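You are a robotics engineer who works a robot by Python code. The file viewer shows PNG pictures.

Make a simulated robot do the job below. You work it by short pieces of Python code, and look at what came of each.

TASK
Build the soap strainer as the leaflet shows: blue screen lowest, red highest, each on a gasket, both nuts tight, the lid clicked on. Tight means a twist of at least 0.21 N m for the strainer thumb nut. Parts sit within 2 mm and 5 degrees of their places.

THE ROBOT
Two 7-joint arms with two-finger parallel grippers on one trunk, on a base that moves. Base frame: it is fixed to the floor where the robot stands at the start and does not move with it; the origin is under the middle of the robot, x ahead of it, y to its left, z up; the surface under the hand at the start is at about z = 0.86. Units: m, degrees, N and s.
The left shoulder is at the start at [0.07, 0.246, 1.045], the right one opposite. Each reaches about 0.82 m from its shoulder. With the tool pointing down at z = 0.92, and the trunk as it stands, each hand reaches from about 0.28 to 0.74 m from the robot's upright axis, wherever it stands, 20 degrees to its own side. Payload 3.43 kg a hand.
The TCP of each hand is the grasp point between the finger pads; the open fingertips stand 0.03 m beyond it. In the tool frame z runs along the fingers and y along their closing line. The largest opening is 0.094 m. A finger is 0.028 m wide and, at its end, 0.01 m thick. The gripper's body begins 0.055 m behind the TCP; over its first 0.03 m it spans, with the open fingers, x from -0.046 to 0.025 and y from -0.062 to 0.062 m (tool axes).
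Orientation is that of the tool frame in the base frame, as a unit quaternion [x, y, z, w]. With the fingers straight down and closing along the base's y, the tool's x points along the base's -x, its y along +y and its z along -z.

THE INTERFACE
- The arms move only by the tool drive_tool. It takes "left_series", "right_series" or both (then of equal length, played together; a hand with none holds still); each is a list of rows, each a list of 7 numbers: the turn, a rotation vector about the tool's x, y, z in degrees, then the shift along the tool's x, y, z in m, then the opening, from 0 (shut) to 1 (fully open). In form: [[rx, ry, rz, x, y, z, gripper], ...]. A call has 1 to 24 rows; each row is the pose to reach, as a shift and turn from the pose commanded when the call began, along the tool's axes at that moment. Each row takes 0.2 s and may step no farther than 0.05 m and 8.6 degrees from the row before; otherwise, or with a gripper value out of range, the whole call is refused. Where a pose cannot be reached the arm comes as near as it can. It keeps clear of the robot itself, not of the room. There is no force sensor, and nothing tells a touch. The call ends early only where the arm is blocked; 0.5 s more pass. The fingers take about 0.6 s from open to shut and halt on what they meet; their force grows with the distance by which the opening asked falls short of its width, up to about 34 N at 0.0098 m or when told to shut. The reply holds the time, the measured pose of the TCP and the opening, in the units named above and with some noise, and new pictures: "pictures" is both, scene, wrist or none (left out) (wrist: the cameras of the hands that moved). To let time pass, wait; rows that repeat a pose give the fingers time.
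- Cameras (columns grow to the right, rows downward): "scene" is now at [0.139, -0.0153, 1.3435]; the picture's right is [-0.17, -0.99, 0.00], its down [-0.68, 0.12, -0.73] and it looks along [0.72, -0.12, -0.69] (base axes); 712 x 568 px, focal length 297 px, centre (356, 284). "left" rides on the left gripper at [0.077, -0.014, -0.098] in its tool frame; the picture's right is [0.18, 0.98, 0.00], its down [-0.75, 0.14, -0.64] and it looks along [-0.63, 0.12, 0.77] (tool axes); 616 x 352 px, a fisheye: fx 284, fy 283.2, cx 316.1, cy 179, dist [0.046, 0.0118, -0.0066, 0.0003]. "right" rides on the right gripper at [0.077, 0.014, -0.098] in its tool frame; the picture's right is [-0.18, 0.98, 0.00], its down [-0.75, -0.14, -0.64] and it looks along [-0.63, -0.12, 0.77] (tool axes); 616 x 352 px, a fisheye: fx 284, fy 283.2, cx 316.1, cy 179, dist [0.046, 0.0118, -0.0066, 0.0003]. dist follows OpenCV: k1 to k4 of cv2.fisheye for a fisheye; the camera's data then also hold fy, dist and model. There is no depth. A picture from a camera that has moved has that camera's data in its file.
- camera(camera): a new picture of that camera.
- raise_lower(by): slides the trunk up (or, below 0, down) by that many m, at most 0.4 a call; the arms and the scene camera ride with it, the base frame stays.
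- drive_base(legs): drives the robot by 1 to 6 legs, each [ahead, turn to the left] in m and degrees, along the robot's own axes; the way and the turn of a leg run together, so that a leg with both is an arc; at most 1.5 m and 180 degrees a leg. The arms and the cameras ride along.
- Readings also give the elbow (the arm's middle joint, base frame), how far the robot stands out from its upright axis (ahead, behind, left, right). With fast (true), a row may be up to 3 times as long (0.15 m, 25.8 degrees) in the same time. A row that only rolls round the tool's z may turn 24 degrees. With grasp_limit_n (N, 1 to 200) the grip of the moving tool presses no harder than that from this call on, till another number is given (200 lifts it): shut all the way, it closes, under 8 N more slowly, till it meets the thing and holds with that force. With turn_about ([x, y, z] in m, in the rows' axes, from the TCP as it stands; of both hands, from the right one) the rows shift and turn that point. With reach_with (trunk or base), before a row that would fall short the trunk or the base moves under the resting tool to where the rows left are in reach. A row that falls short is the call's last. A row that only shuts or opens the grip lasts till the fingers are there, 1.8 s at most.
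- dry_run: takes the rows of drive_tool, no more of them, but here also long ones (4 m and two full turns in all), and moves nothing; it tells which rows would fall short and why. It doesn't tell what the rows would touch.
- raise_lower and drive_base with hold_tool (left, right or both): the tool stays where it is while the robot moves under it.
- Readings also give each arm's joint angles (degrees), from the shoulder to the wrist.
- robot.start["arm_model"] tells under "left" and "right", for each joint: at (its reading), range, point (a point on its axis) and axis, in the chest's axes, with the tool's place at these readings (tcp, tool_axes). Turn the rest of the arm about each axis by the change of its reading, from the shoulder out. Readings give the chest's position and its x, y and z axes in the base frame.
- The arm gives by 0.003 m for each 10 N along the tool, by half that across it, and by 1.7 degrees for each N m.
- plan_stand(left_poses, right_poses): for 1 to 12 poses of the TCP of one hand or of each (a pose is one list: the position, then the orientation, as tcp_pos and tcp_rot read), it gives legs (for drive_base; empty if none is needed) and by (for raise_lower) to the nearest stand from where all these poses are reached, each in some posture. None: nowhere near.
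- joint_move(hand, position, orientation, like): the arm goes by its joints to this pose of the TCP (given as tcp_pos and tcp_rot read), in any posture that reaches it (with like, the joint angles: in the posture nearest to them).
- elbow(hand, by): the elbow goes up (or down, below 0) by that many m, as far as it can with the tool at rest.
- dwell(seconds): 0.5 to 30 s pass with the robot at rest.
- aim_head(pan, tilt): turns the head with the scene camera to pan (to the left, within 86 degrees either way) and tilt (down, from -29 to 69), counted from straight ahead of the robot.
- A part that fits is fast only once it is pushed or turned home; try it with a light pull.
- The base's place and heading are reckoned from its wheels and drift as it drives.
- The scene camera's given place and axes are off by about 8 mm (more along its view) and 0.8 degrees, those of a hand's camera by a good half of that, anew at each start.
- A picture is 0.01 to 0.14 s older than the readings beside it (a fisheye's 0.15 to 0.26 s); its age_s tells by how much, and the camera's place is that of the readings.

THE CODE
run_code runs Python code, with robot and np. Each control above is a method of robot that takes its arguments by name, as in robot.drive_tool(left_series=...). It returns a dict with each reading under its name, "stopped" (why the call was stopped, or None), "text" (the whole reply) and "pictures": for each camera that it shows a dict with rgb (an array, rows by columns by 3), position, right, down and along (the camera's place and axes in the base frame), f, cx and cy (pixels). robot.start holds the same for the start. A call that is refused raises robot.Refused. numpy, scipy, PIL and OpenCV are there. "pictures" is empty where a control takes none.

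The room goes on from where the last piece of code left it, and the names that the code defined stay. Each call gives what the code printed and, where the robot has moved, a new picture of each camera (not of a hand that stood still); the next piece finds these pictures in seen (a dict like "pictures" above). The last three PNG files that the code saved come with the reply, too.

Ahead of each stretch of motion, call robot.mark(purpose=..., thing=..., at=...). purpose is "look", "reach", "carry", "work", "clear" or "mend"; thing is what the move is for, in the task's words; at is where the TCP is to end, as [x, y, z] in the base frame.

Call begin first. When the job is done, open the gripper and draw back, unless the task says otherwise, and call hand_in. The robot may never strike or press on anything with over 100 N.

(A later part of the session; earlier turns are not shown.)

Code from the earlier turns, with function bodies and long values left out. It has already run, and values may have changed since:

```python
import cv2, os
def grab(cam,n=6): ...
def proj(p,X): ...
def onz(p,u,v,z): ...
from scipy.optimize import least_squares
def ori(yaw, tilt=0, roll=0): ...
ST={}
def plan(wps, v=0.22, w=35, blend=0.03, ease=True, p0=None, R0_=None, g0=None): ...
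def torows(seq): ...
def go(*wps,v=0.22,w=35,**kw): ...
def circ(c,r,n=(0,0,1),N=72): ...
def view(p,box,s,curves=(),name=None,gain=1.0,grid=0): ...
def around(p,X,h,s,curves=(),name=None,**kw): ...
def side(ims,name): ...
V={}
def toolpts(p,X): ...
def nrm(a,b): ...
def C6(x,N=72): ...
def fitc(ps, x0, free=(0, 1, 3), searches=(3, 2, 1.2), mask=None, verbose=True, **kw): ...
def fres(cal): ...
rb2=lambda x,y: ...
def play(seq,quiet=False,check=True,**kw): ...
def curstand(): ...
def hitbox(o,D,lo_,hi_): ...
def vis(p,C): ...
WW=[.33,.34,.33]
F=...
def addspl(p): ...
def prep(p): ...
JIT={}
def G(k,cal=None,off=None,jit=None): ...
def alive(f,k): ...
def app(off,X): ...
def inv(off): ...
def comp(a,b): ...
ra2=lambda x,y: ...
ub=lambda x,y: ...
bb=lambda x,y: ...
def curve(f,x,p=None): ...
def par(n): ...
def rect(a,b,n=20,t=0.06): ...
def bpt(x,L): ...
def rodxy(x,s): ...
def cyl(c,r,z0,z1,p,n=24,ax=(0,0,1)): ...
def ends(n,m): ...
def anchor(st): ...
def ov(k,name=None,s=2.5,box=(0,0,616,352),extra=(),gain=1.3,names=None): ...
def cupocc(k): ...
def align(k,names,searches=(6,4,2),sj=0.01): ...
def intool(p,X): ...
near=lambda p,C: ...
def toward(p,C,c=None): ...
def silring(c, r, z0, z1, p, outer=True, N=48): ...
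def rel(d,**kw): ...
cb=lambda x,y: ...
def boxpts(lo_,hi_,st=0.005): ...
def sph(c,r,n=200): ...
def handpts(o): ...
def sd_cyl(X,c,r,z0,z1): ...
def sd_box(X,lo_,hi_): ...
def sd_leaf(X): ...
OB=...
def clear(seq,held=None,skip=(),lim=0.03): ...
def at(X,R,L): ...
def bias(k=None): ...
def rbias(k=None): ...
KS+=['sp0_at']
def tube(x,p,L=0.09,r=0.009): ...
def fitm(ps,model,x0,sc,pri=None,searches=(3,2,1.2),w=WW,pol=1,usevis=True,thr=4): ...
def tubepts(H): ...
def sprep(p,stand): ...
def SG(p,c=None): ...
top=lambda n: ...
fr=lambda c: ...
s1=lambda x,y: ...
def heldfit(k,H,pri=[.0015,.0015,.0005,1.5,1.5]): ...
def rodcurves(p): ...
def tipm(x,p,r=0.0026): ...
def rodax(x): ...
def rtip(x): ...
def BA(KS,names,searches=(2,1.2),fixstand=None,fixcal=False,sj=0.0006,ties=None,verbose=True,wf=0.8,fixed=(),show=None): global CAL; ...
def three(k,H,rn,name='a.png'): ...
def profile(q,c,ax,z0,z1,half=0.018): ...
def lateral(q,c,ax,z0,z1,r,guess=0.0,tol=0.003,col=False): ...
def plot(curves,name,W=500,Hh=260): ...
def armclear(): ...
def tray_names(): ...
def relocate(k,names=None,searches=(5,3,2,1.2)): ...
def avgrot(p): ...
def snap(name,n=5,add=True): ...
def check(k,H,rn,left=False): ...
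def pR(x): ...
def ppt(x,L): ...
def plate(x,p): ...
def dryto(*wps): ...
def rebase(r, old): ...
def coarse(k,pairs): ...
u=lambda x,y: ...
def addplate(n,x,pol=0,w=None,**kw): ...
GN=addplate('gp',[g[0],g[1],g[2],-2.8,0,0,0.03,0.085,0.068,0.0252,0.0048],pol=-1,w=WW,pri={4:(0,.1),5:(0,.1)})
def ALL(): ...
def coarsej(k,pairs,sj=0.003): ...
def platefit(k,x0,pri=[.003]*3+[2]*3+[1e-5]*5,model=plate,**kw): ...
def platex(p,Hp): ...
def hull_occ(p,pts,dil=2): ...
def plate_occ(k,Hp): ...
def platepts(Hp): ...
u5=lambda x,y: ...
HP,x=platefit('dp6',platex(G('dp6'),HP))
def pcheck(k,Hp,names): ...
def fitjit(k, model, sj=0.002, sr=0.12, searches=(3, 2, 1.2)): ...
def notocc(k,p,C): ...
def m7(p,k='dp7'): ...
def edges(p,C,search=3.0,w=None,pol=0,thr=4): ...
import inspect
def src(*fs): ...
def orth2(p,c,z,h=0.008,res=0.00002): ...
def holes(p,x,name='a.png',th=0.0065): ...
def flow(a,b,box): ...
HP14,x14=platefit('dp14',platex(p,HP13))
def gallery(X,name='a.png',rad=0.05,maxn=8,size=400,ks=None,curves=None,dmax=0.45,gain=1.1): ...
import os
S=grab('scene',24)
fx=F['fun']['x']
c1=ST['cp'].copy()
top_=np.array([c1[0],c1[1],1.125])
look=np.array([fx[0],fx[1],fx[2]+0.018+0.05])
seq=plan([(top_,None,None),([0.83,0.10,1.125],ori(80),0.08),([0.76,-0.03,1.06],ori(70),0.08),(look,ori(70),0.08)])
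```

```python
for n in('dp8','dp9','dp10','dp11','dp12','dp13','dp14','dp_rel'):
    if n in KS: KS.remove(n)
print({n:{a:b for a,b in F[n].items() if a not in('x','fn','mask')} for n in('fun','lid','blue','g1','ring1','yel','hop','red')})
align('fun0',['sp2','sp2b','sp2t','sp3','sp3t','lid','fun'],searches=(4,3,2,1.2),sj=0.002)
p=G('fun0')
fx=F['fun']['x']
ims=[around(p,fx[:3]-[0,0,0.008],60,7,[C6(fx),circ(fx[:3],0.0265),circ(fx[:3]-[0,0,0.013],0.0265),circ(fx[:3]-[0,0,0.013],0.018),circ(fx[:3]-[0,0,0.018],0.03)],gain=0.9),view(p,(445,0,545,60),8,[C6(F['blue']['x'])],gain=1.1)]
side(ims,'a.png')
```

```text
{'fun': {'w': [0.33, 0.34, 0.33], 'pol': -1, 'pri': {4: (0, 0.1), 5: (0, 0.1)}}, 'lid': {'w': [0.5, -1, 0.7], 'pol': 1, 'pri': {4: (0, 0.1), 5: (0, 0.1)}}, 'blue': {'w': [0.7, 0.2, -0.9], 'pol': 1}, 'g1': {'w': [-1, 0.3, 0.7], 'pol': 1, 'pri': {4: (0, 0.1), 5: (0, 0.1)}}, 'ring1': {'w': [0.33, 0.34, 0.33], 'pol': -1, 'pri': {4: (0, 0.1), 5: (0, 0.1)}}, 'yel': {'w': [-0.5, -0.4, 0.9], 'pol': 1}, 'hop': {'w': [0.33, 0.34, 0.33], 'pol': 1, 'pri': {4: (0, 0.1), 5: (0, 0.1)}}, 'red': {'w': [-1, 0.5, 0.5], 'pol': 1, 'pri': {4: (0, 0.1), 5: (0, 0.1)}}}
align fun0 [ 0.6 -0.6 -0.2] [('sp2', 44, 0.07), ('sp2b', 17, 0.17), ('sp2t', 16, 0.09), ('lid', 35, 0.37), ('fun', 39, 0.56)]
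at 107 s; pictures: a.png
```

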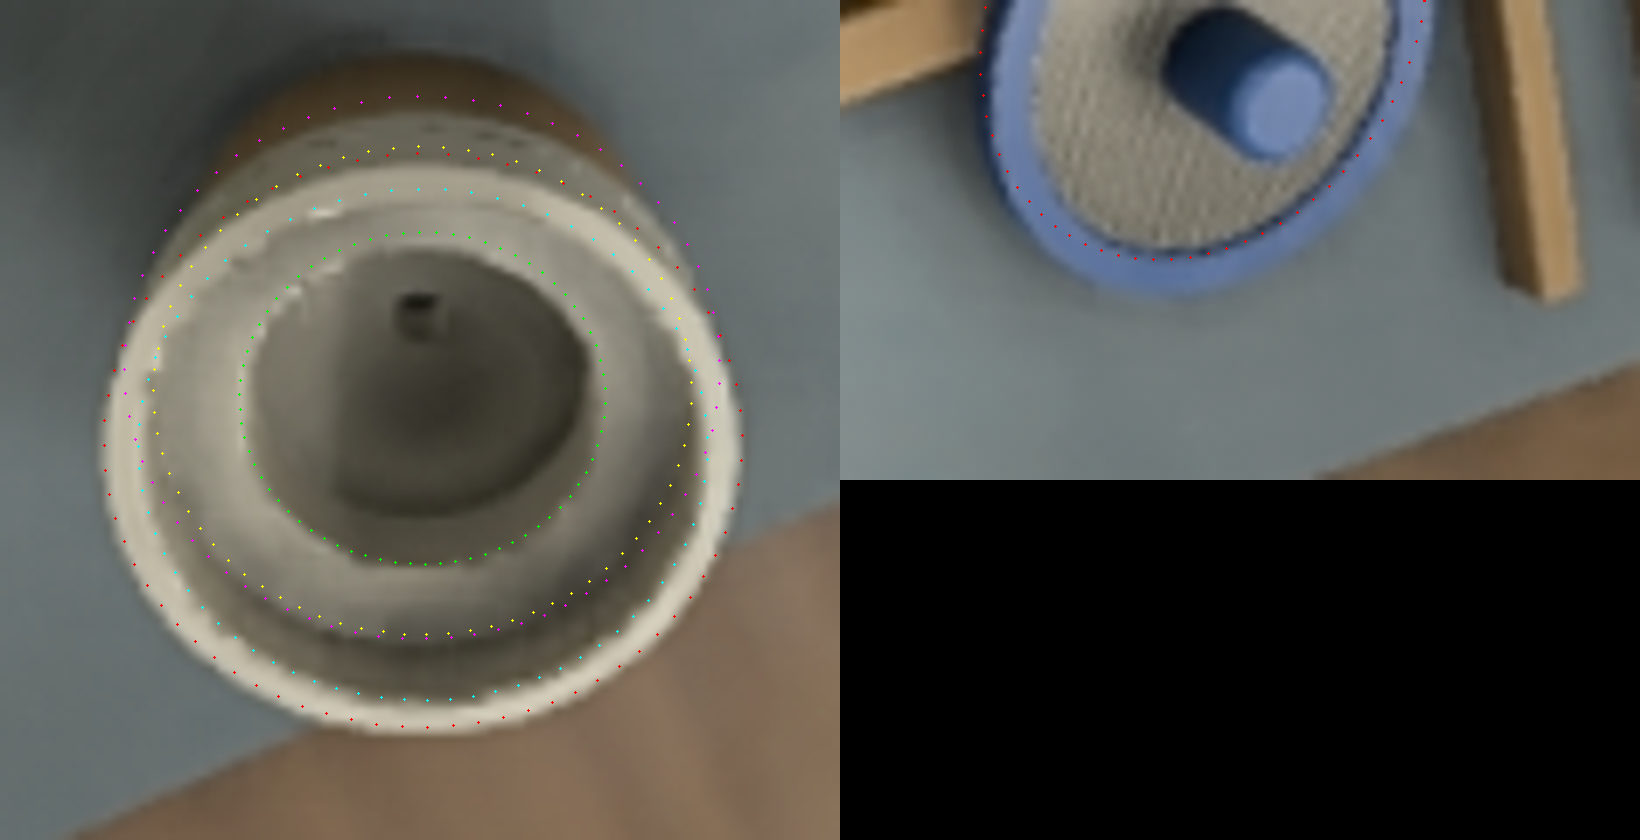

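```python
def sock(x,p):
    # x: centre of top face, tilts, r_out, r_in, r_ledge, depth, collar height
    n=nrm(x[3],x[4]); c=np.array(x[:3]); A=circ(c,x[5],n,60); B=circ(c,x[6],n,60); L=circ(c-n*x[8],x[7],n,48); D=circ(c-n*x[9],x[5],n,60)
    t=toward(p,A); tl=toward(p,L)
    return [(A,np.ones(61,bool),dict(w=WW,pol=-1)),(B,np.ones(61,bool),dict(w=WW,pol=1)),(L,np.ones(49,bool),dict(w=WW,pol=1)),(D,toward(p,D)>0.5,dict(w=[.1,.3,.6],pol=-1))]
p=G('fun0')
x0=np.r_[fx[:3]+[0.0003,0.0012,0],0,0,0.0297,0.0262,0.0175,0.012,0.017]
xf=fitm([p],sock,x0,[1e-3]*3+[1,1]+[1e-3]*5,pri=[.003,.003,.0003,.05,.05,.001,.001,.002,.003,.003])
ims=[around(p,fx[:3]-[0,0,0.008],60,7,[c[m] for c,m,_ in sock(xf,p)],gain=0.9)]
for k in('dp1','cup_up'):
    q=G(k); ims.append(around(q,fx[:3]-[0,0,0.008],35,11,[c[m] for c,m,_ in sock(xf,q)],gain=1.1))
side(ims[:2],'a.png'); print(bias('fun0'))
```

```text
fit [ 0.7253 -0.08    0.9225 -0.002  -0.0002  0.0295  0.0264  0.0174  0.0124  0.017 ] sd [0.0001 0.0001 0.0003 0.0497 0.0497 0.0001 0.0001 0.0001 0.0003 0.0006] n 191 med 0.2 inl 0.85
[-0.0013 -0.0021 -0.0001]
at 107 s; pictures: a.png
```

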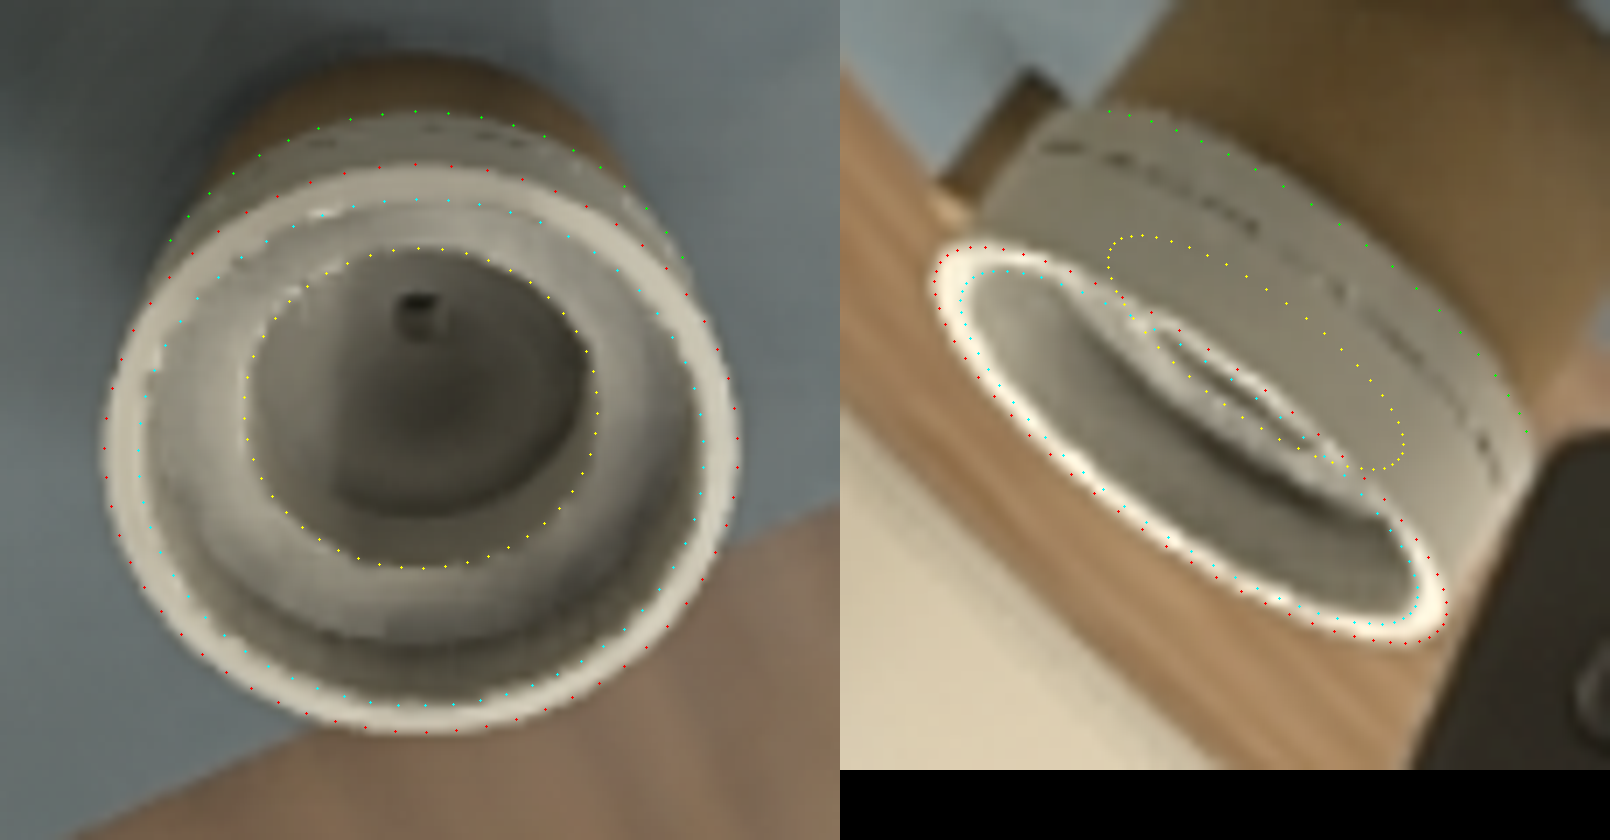

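```python
F['fun']['x'][:2]=xf[:2]
b=bias('fun0'); T=np.array([xf[0],xf[1],0.9225+0.018])-b
go((T,ori(70),0.074,0.10))
p=snap('fun1',n=6)
xf1=fitm([p],sock,xf,[1e-3]*3+[1,1]+[1e-3]*5,pri=[.003,.003,.003,.05,.05,1e-5,1e-5,1e-5,1e-5,1e-5])
print('in tool',intool(p,xf1[:3]))
around(p,xf1[:3],110,4,[c[m] for c,m,_ in sock(xf1,p)],'a.png')
```

```text
t 108.3 stopped None tcp [ 0.7256 -0.0808  0.942 ] err mm [-1.1 -3.   1.4] deg [ 0.12  0.23 -0.36] open 0.0736 q [144.9, 16.6, -46.7, 120.2, 41.6, -32.9, -95.6] elbow [0.5721, 0.0081, 1.4154] chest z 1.205
fun1 tcp [ 0.7251 -0.0797  0.942 ] vs cmd mm [-1.6 -1.9  1.3] [ 0.23  0.33 -0.47]
fit [ 0.7254 -0.0805  0.92    0.0014  0.0042  0.0295  0.0264  0.0174  0.0124  0.017 ] sd [0.0001 0.0001 0.0002 0.0493 0.0492 0.     0.     0.     0.     0.    ] n 172 med 0.24 inl 0.76
in tool [ 0.0006 -0.0007  0.022 ]
at 108 s; pictures: scene, right, a.png
```

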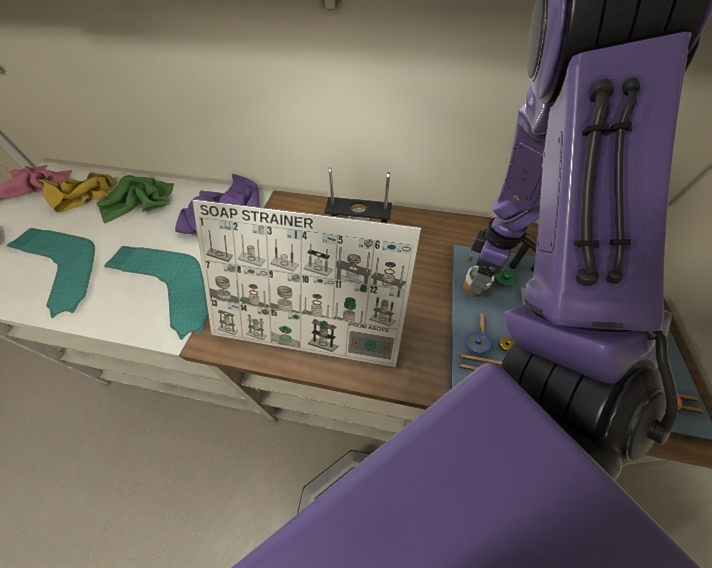

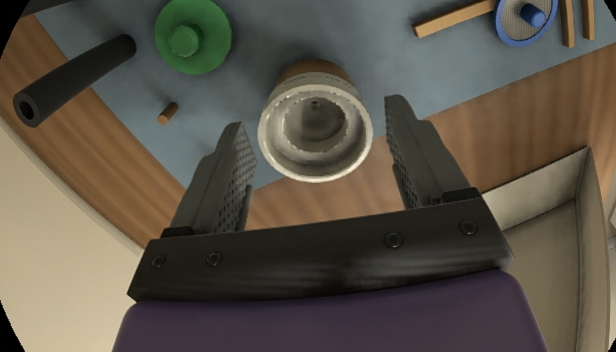

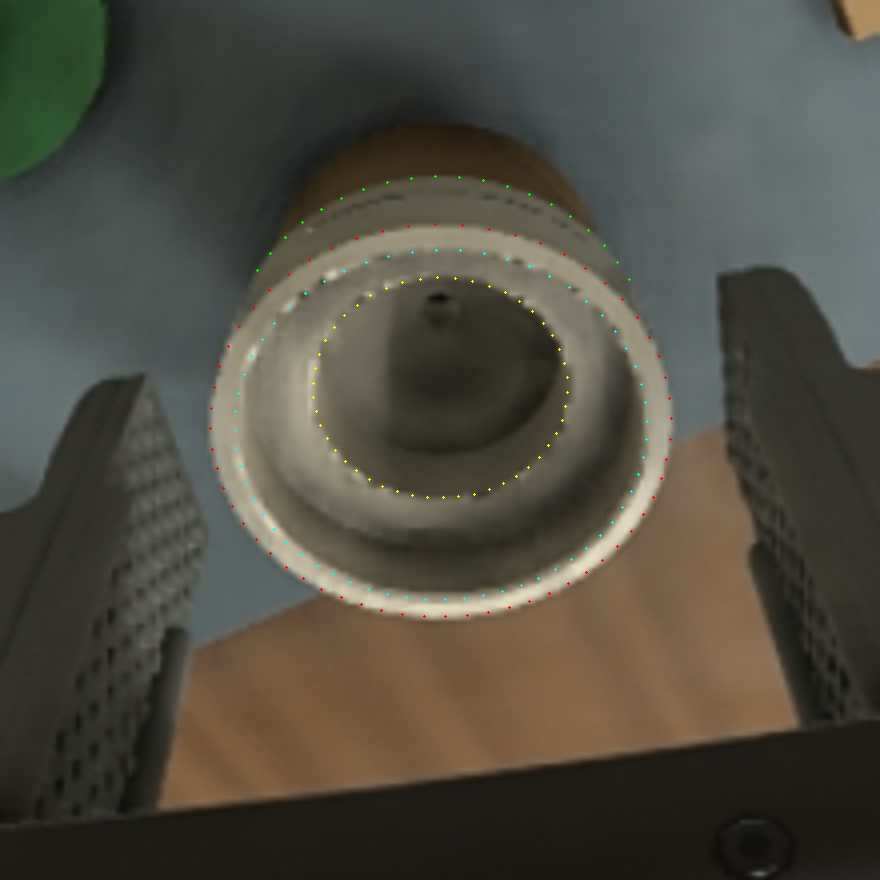

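```python
c1=ST['cp'].copy()
play([(c1+[0,0,-0.004],ST['cR'],0.070/0.094),(c1+[0,0,-0.004],ST['cR'],0.066/0.094),(c1+[0,0,-0.004],ST['cR'],0.0)],grasp_limit_n=15)
p=snap('fun2',n=6)
x0=xf1.copy()
xf2=fitm([p],sock,x0,[1e-3]*3+[1,1]+[1e-3]*5,pri=[.003,.003,.003,1,1,1e-5,1e-5,1e-5,1e-5,1e-5])
print('in tool',intool(p,xf2[:3]),nrm(xf2[3],xf2[4])@p['tR'])
around(p,xf2[:3],110,4,[c[m] for c,m,_ in sock(xf2,p)],'a.png')
```

```text
t 110.0 stopped None tcp [ 0.7252 -0.079   0.9375] err mm [-1.5 -1.2  0.9] deg [ 0.19  0.13 -0.46] open 0.058 q [144.5, 17.2, -46.3, 120.0, 41.5, -32.1, -95.8] elbow [0.5695, 0.007, 1.4135] chest z 1.205
fun2 tcp [ 0.7254 -0.0781  0.9379] vs cmd mm [-1.3 -0.3  1.3] [ 0.23  0.17 -0.51]
fit [ 0.7259 -0.0812  0.9199  0.4323 -0.1154  0.0295  0.0264  0.0174  0.0124  0.017 ] sd [0.0001 0.0003 0.0006 0.6756 0.7127 0.     0.     0.     0.     0.    ] n 34 med 0.46 inl 0.59
in tool [ 0.0027 -0.0016  0.018 ] [-0.0033 -0.004  -1.    ]
at 110 s; pictures: scene, right, a.png
```

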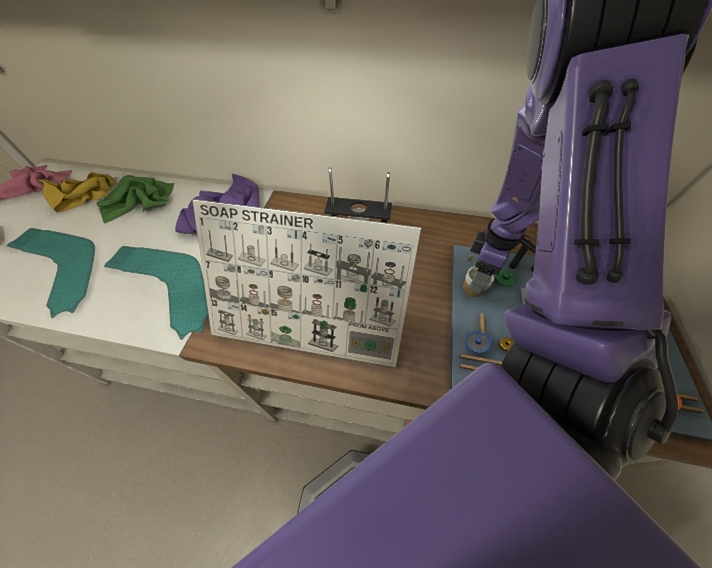

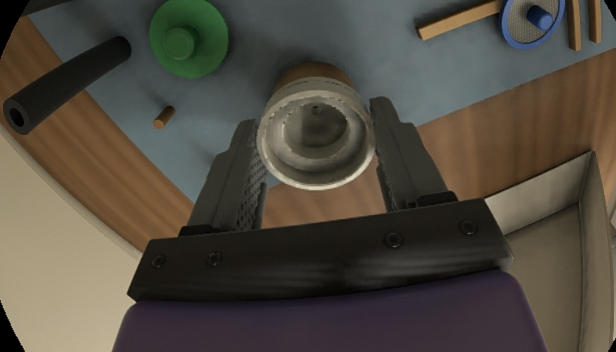

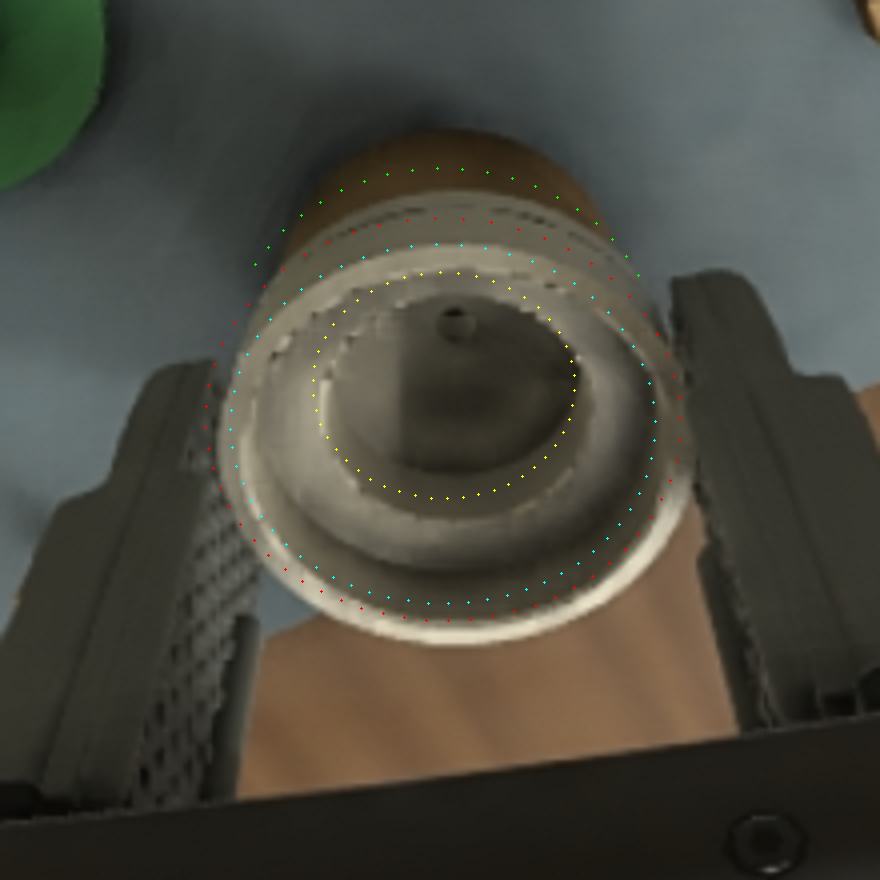

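```python
def coarsefit(p,model,x0,rng=12,w=WW,pol=1,usevis=True,zfix=True,verbose=True):
    # search a picture shift that lays the model on the edges, give it back as a level shift of x[:3]
    if 'gimg' not in p or True:
        I=cv2.GaussianBlur(p['rgb'].astype(np.float32),(0,0),0.8); gx=cv2.Sobel(I,cv2.CV_32F,1,0)/8; gy=cv2.Sobel(I,cv2.CV_32F,0,1)/8
    ds=np.arange(-rng,rng+.1,0.5); DU,DV=np.meshgrid(ds,ds); S=np.zeros(DU.shape)
    for it in model(np.array(x0,float),p):
        C,m=it[:2]; o=dict(w=w,pol=pol); o.update(it[2] if len(it)>2 else {})
        uv=proj(p,C); t=np.gradient(uv,axis=0); t/=np.linalg.norm(t,axis=1)[:,None]+1e-12; n=np.stack([t[:,1],-t[:,0]],1)
        if np.mean(np.sum((uv-uv.mean(0))*n,1))<0: n=-n
        m=m&(vis(p,C) if usevis else True)&(uv[:,0]>2)&(uv[:,0]<p['rgb'].shape[1]-3)&(uv[:,1]>2)&(uv[:,1]<p['rgb'].shape[0]-3)
        for (u_,v_),n_ in zip(uv[m],n[m]):
            mx=(u_+DU).astype(np.float32);my=(v_+DV).astype(np.float32)
            g=cv2.remap(gx,mx,my,cv2.INTER_LINEAR)*n_[0]+cv2.remap(gy,mx,my,cv2.INTER_LINEAR)*n_[1]
            g=np.linalg.norm(g,axis=2) if o['w'] is None else g@np.array(o['w'],np.float32)
            g=np.abs(g) if not o['pol'] else g*(o['pol'] if o['w'] is not None else 1)
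            S+=np.tanh(g/8)
    i=np.unravel_index(S.argmax(),S.shape); d=np.array([DU[i],DV[i]]); x=np.array(x0,float); uv=proj(p,x[:3])+d
    x[:3]=onz(p,uv[0],uv[1],x[2])
    if verbose: print('coarse px',d,'mm',((x[:3]-np.array(x0[:3]))*1000).round(1),'score',S.max().round(1))
    return x
SC10=[1e-3]*3+[1,1]+[1e-3]*5
def sockfit(k,x0,tilt=1,rng=12,model=sock,pz=.003):
    p=G(k); x=coarsefit(p,model,x0,rng)
    x=fitm([p],model,x,[1e-3]*3+[1,1]+[1e-3]*(len(x0)-5),pri=[.003,.003,pz,tilt,tilt]+[1e-5]*(len(x0)-5))
    H={'c':intool(p,x[:3]),'n':nrm(x[3],x[4])@p['tR'],'dim':x[5:]}; print('in tool',H['c'],H['n']); return H,x
def heldx(p,H):
    n=p['tR']@H['n']; return np.r_[toolpts(p,H['c']),np.degrees(np.arctan(n[:2]/n[2])),H['dim']]
HF,xf2=sockfit('fun2',xf1)
around(p,xf2[:3],110,4,[c[m] for c,m,_ in sock(xf2,p)],'a.png')
```

```text
coarse px [2.5 5. ] mm [0.5 3.2 0. ] score 138.1
fit [ 0.7253 -0.0786  0.9229  0.137   0.3678  0.0295  0.0264  0.0174  0.0124  0.017 ] sd [0.0001 0.0001 0.0002 0.2806 0.249  0.     0.     0.     0.     0.    ] n 143 med 0.16 inl 0.82
in tool [ 0.0005 -0.0001  0.0151] [-0.0094  0.0038 -0.9999]
at 110 s; pictures: a.png
```

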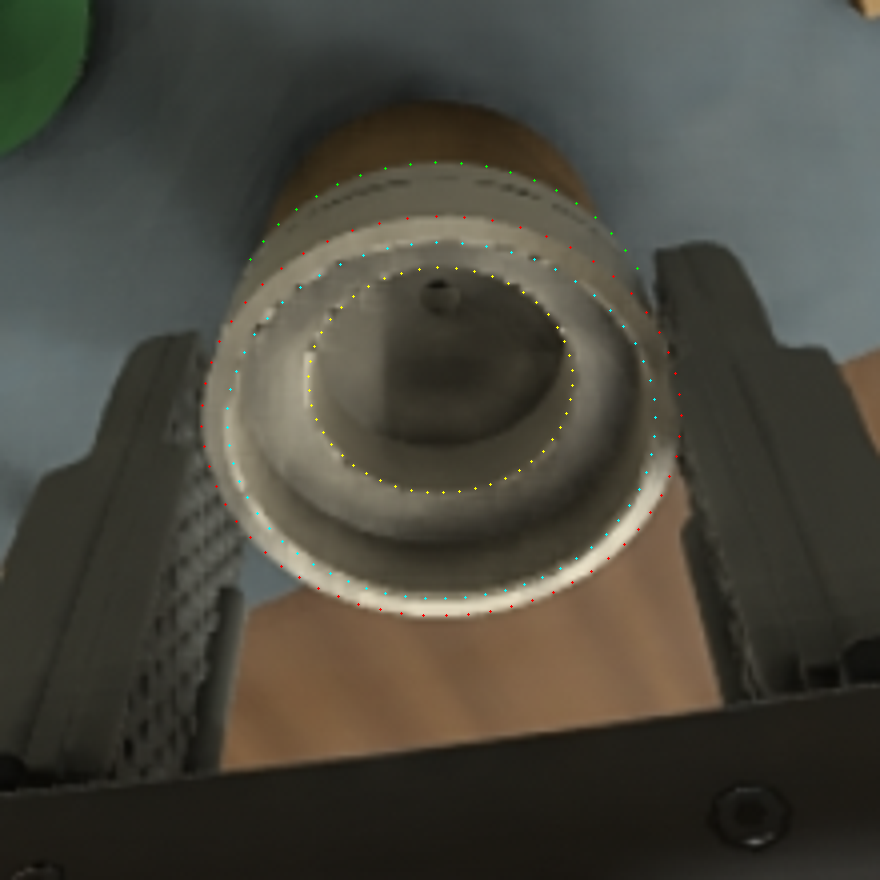

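```python
F['fun']['t1']='fun1'; OB.pop('fun')
OB['holder']=lambda X:sd_cyl(X,[0.7253,-0.08],0.027,.86,0.9055)
def cylpts(c,r,z0,z1,r1=None,N=24):
    r1=r if r1 is None else r1
    return np.concatenate([circ([c[0],c[1],z],r+(r1-r)*(z-z0)/(z1-z0),N=N) for z in np.linspace(z0,z1,max(2,int(abs(z1-z0)/0.005)+1))])
c=HF['c']; HELD=np.r_[cylpts(c,0.03,c[2],c[2]+0.017),cylpts(c,0.021,c[2]+0.017,c[2]+0.027),cylpts(c,0.021,c[2]+0.027,c[2]+0.052,0.005)]
CEN=np.array([0.8709,0.2292]); BIA=np.array([0.0002,-0.002,0.0015])
T=np.r_[CEN,1.042]-BIA
robot.mark(purpose='carry',thing='funnel',at=[CEN[0],CEN[1],1.002])
c1=ST['cp'].copy()
seq=plan([(c1+[0,0,0.05],None,None,0.12),([0.765,0.02,1.08],None,None),([0.818,0.175,1.125],None,None),([0.855,0.225,1.11],None,None,0.18),(T+[0,0,0.035],None,None,0.15),(T,None,None,0.12)])
clear(seq,held=HELD,skip=('holder',))
play(seq)
p=snap('fun3',n=8); V['fun3']['lspon']=V['fun3']['rspon']=True
HF3,xf3=sockfit('fun3',heldx(p,HF),rng=3)
MN=addplate('mid',np.r_[0.8709,0.2292,0.9697,-0.5,0,0,HP['dim']],t0='dp14',pri={4:(0,0.1),5:(0,0.1),2:(0.9697,0.0005)})
ov('fun3','a.png',2.5,names=['base','rodR','rodL','rodRt','rodLt','mid','midB','midR','midL'],extra=[c[m] for c,m,_ in sock(xf3,p)])
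```

```text
rows 16 clearances mm [(4, 'mid', 'held', 15), (6, 'mat', 'held', 0), (16, 'rodR', 'fingers', 11), (20, 'rodR', 'held', 11)]
t 113.7 stopped None tcp [0.8714 0.2287 1.0418] err mm [ 0.7 -2.5  1.3] deg [ 0.19  0.13 -0.46] open 0.0579 q [121.7, -1.9, -31.9, 61.9, 53.2, -80.1, -33.3] elbow [0.5663, 0.1346, 1.3352] chest z 1.2055
fun3 tcp [0.8716 0.2292 1.0414] vs cmd mm [ 0.9 -2.   0.9] [ 0.28  0.25 -0.52]
coarse px [0.5 0. ] mm [-0.2  0.1  0. ] score 149.8
fit [0.8715 0.2287 1.0263 0.1717 0.2036 0.0295 0.0264 0.0174 0.0124 0.017 ] sd [0.0001 0.0001 0.0002 0.2529 0.2557 0.     0.     0.     0.     0.    ] n 145 med 0.17 inl 0.81
in tool [ 0.0005 -0.0002  0.0151] [-0.0071  0.0032 -1.    ]
at 114 s; pictures: scene, right, a.png
```

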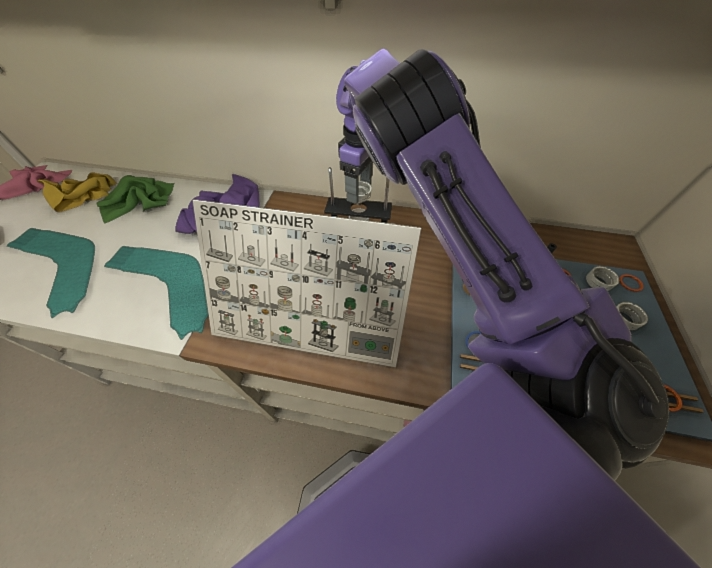

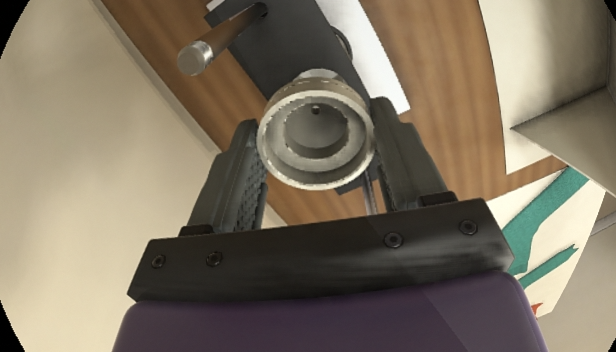

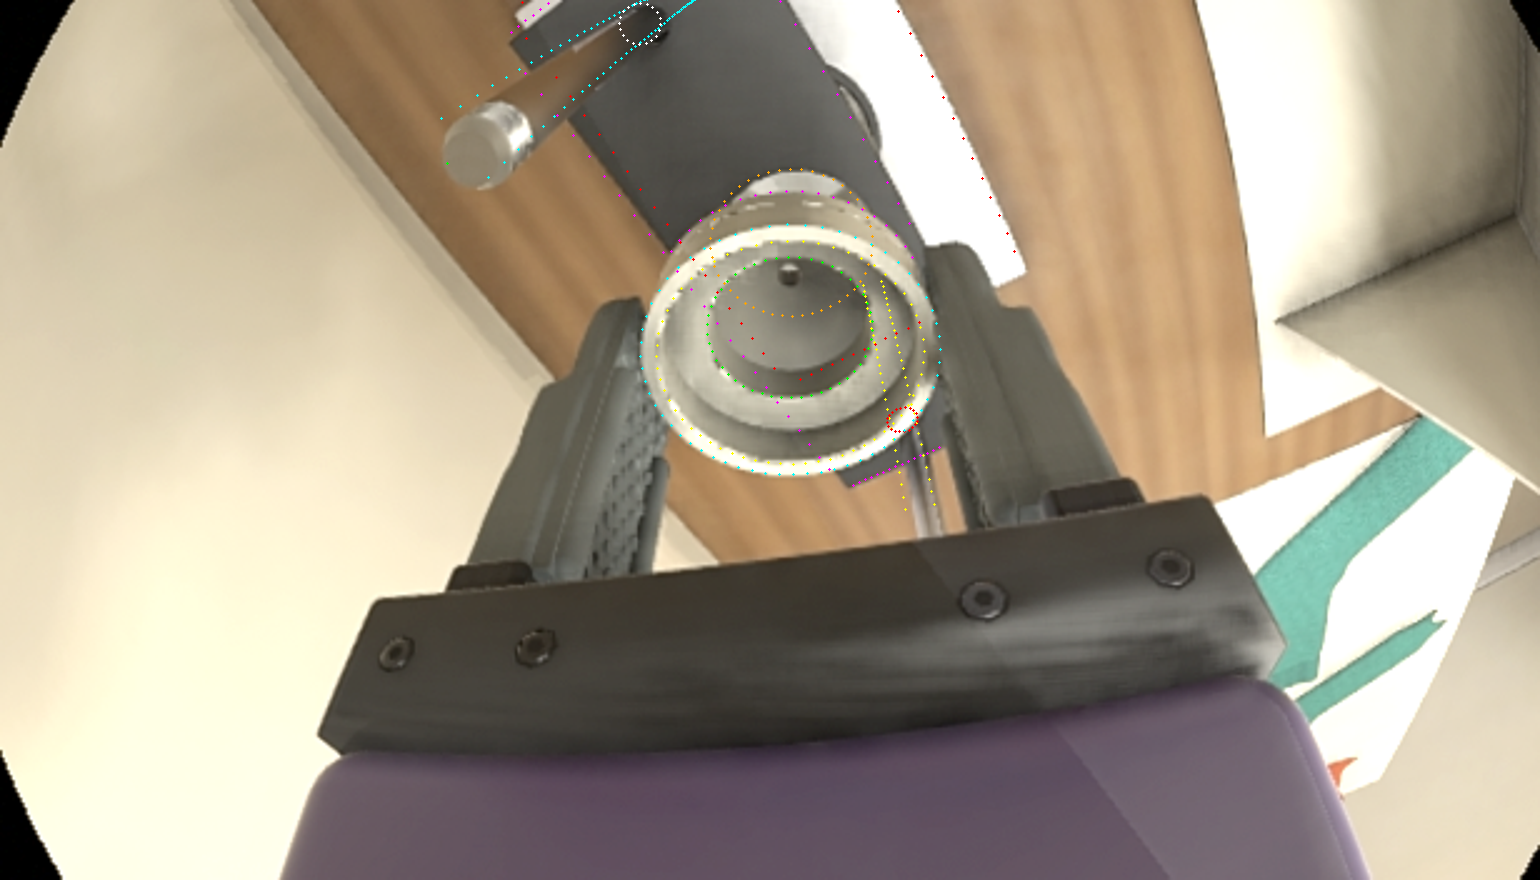

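```python
k='dp14'; p=G(k)
def rodm(x,p):
    # x: tip xyz, r_flat, r_thread, chamfer, thread length
    c=np.array(x[:3]); A=circ(c,x[3],N=48); B=circ(c-[0,0,x[5]],x[4],N=48); C=circ(c-[0,0,x[6]],x[4],N=48)
    return [(A,np.ones(49,bool),dict(w=None,pol=0,thr=3)),(B,toward(p,B)>0.2,dict(w=None,pol=0,thr=3)),(C,toward(p,C)>0.2,dict(w=WW,pol=0,thr=3)),
            (cyl(np.r_[c[:2],c[2]-0.1],0.004,0.03,0.09,p,30),ends(30,2),dict(w=None,pol=0,thr=3)),(cyl(np.r_[c[:2],c[2]-0.1],x[4],0.1-x[6]+.0005,0.1-x[5]-.0005,p,14),ends(14,2),dict(w=None,pol=0,thr=3))]
view(p,(115,0,315,165),7,[],'a.png',gain=1.2,grid=0)
```

```text
at 114 s; pictures: a.png
```

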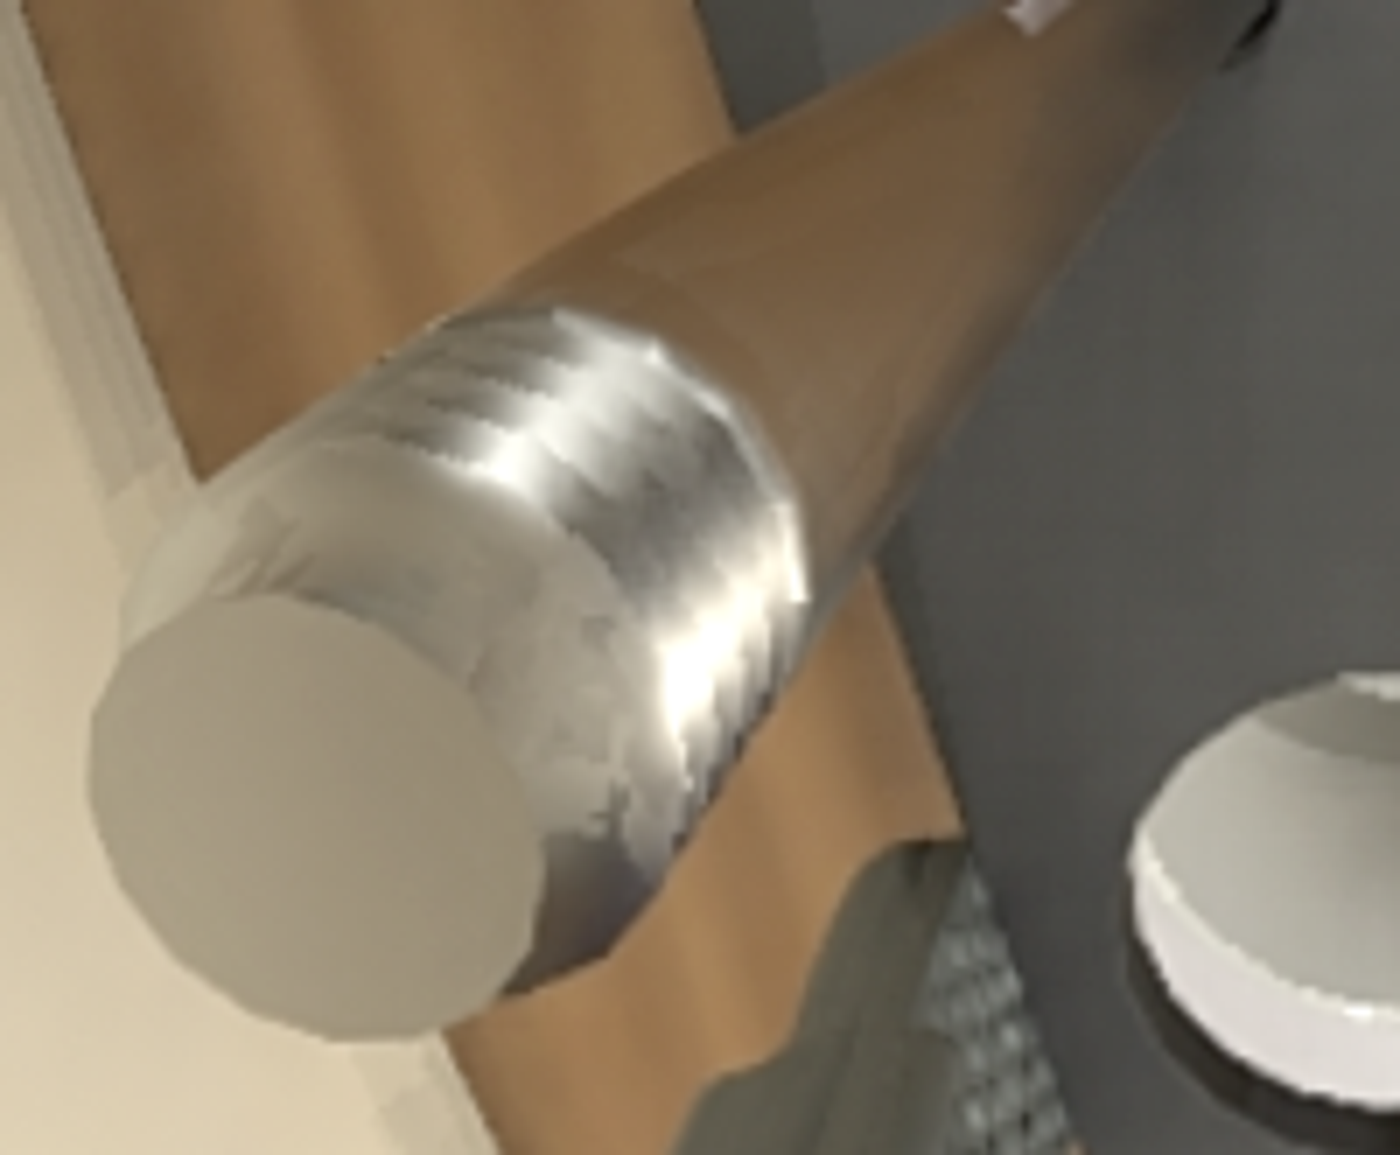

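```python
Z=lambda L:(np.array(L,float)+0.5)/7-0.5+[115,0]
Pf=Z([(90,740),(130,650),(220,598),(330,610),(460,685),(530,790),(545,860),(500,990),(380,1040),(250,1020),(140,930),(90,830)])
Pc=Z([(400,452),(520,490),(620,590),(670,720),(680,830),(610,955),(125,605)])
Pt=Z([(440,325),(555,310),(655,345),(730,410),(795,505),(805,600)])
Ps=Z([(520,270),(740,135),(1000,15),(870,560),(1030,310),(1200,85),(205,485),(690,830)])
p=G('dp14'); o=p['position']
def rres(x):
    c=x[:3]; r=[]
    for P,z,rad in((Pf,0,x[3]),(Pc,x[4],0.004),(Pt,x[5],0.004)):
        for u_,v_ in P: X=onz(p,u_,v_,c[2]-z); r.append((np.linalg.norm(X[:2]-c[:2])-rad)/np.linalg.norm(X-o)*284)
    for u_,v_ in Ps:
        d=onz(p,u_,v_,1.0)-o; n=np.cross(d,[0,0,1]); n/=np.linalg.norm(n); r.append((abs(n@(c-o))-0.004)/0.03*284)
    return r
s=least_squares(rres,np.r_[rtip(F['rodR']['x'])+[0,0.001,0.002],0.0028,0.002,0.008],x_scale=1e-3); print(s.x,np.round(s.fun,1)); print('camera',o,'plate top',x14[2])
```

```text
[0.8695 0.1617 1.0787 0.0031 0.0025 0.0084] [-0.6 -0.4  0.1 -0.4  0.5  0.6  0.2 -0.7 -1.2  0.7  0.8  0.5 -0.5  1.1  0.5 -0.9  0.4  0.9  0.5  0.5  0.3 -0.2 -0.7  0.6  0.1  0.6  1.3 -4.   0.9 -1.2 -0.9  0.3 -0.2]
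camera [0.8547 0.1544 1.0978] plate top 0.9720035251097274
at 114 s; pictures: none, as the robot has not moved
```

```python
def dense_rect(x,n=40,z=0): return ppt(x,np.c_[rect(x[6],x[7],n),np.full(4*n,z)])
def inocc(p,occ,C):
    uv=np.round(proj(p,C)).astype(int); ok=(uv[:,0]>=0)&(uv[:,0]<616)&(uv[:,1]>=0)&(uv[:,1]<352)
    out=np.zeros(len(C),bool); out[ok]=occ[uv[ok,1],uv[ok,0]]; return out
def rodpts(n,z0=0.97): 
    t=rtip(F[n]['x']); return cylpts(t,0.0042,z0,t[2])
ASM={'stack':None,'usp':[],'top':False}
def asm_occ(p,held=None):
    o={}; o['held']=hull_occ(p,toolpts(p,held),3) if held is not None else np.zeros((352,616),bool)
    o['rod']=hull_occ(p,rodpts('rodR'),3)|hull_occ(p,rodpts('rodL'),3)
    x=F['mid']['x']; o['mid']=hull_occ(p,np.r_[dense_rect(x),dense_rect(x,z=-0.008)],3)
    o['stack']=hull_occ(p,cylpts(ASM['stack'],0.03,0.97,ASM['stack'][2]),3) if ASM['stack'] is not None else np.zeros((352,616),bool)
    o['low']=hull_occ(p,cylpts(CEN,0.028,0.872,0.945),2)|hull_occ(p,cylpts(rtip(F['rodR']['x']),0.0095,0.872,0.962),2)|hull_occ(p,cylpts(rtip(F['rodL']['x']),0.0095,0.872,0.962),2)
    return o
def asm_model(occ,extra=None):
    def m(p):
        out=[]; x=F['mid']['x']; C=dense_rect(x); v=lambda C:vis(p,C)&(((C-p['position'])@p['along'])>0.01)
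        # use only top edges that are outlines as seen from the camera
        L=(C-x[:3])@pR(x); cam=(p['position']-x[:3])@pR(x); sil=np.ones(len(C),bool)
        for a,h in((0,x[6]),(1,x[7])):
            for s in(-1,1):
                if cam[a]*s>h: sil&=~(np.abs(L[:,a]-s*h)<1e-5)
        out.append((C,ends(40,4)&sil&v(C)&~inocc(p,occ['held']|occ['rod']|occ['stack'],C),dict(w=WW,pol=1,thr=5)))
        f=F['base']; C=curve(f,f['x'],p); out.append((C,f['mask'](p,C)&v(C)&~inocc(p,occ['held']|occ['rod']|occ['stack']|occ['mid']|occ['low'],C),dict(w=f['w'],pol=f['pol'],thr=5)))
        for n in('rodR','rodL'):
            t=rtip(F[n]['x']); C=circ(t,0.0031,N=32); far=toward(p,C)<-0.2
            steep=np.linalg.norm((t-p['position'])[:2])/(p['position'][2]-t[2])>0.45
            if n=='rodR': out.append((C,v(C)&~inocc(p,occ['held'],C)&(steep|~far),dict(w=None,pol=0,thr=4,wt=0.7)))
            C=cyl(np.array(F[n]['x'][:3]),0.004,0.105,0.195,p,30,rodax(F[n]['x'])); out.append((C,ends(30,2)&v(C)&~inocc(p,occ['held']|(occ['stack'] if n=='rodL' else False),C),dict(w=None,pol=0,thr=5,wt=0.6)))
        if extra: out+=extra(p)
        return out
    return m
def coarsejit(k,model,rng=0.004,step=0.001):
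    p0=G(k); I=cv2.GaussianBlur(p0['rgb'].astype(np.float32),(0,0),0.9); gx=cv2.Sobel(I,cv2.CV_32F,1,0)/8; gy=cv2.Sobel(I,cv2.CV_32F,0,1)/8
    g=np.arange(-rng,rng+1e-6,step); D=np.array(np.meshgrid(g,g,g)).reshape(3,-1).T; S=np.zeros(len(D))
    for C,m,o in model(p0):
        uv=proj(p0,C); t=np.gradient(uv,axis=0); t/=np.linalg.norm(t,axis=1)[:,None]+1e-12; n=np.stack([t[:,1],-t[:,0]],1)
        if np.mean(np.sum((uv-uv.mean(0))*n,1))<0: n=-n
        m=m&(uv[:,0]>4)&(uv[:,0]<611)&(uv[:,1]>4)&(uv[:,1]<347)
        if not m.any(): continue
        U=proj(p0,(C[m][None]-D[:,None]).reshape(-1,3)).reshape(len(D),-1,2).astype(np.float32)
        gg=cv2.remap(gx,U[...,0],U[...,1],cv2.INTER_LINEAR)*n[m][None,:,0,None]+cv2.remap(gy,U[...,0],U[...,1],cv2.INTER_LINEAR)*n[m][None,:,1,None]
        gg=np.linalg.norm(gg,axis=2) if o.get('w') is None else (gg@np.array(o['w'],np.float32))*(o.get('pol') or 1)
        if o.get('w') is not None and not o.get('pol'): gg=np.abs(gg)
        S+=np.tanh(gg/8).sum(1)*o.get('wt',1)
    j=JIT.get(k,np.zeros(6)).copy(); j[:3]+=D[S.argmax()]; JIT[k]=j; print('coarse jit mm',(j[:3]*1000).round(1))
def asmloc(k,held=None,extra=None,coarse=True):
    for it in range(2):
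        m=asm_model(asm_occ(G(k),held),extra)
        if coarse and it==0: coarsejit(k,m)
        else: fitjit(k,m,searches=(2.5,1.5,1.2),sr=0.15)
    print('true-cmd mm',(bias(k)*1000).round(1)); return G(k),m
p,m=asmloc('fun3',HELD)
xf3=heldx(p,HF3); print('funnel',xf3[:5],'minus plate centre mm',((xf3[:3]-F['mid']['x'][:3])*1000).round(1))
view(p,(150,0,430,230),5,[C[k_] for C,k_,o in m(p) if k_.sum()>1]+[curve(F['midB'],F['mid']['x'])],'a.png',gain=1.2)
```

```text
coarse jit mm [ 1. -1.  2.]
jit [ 0.0014 -0.0011  0.0009 -0.0826  0.1376 -0.0325] sd [0.0001 0.0001 0.0002 0.0606 0.0658 0.0891] [(27, 0.11), (12, 0.15), (27, 0.48), (41, 0.41), (16, 0.1)]
true-cmd mm [ 2.3 -3.1  1.8]
funnel [0.8729 0.2276 1.0272 0.3095 0.2861] minus plate centre mm [ 2.  -1.6 57.5]
at 114 s; pictures: a.png
```

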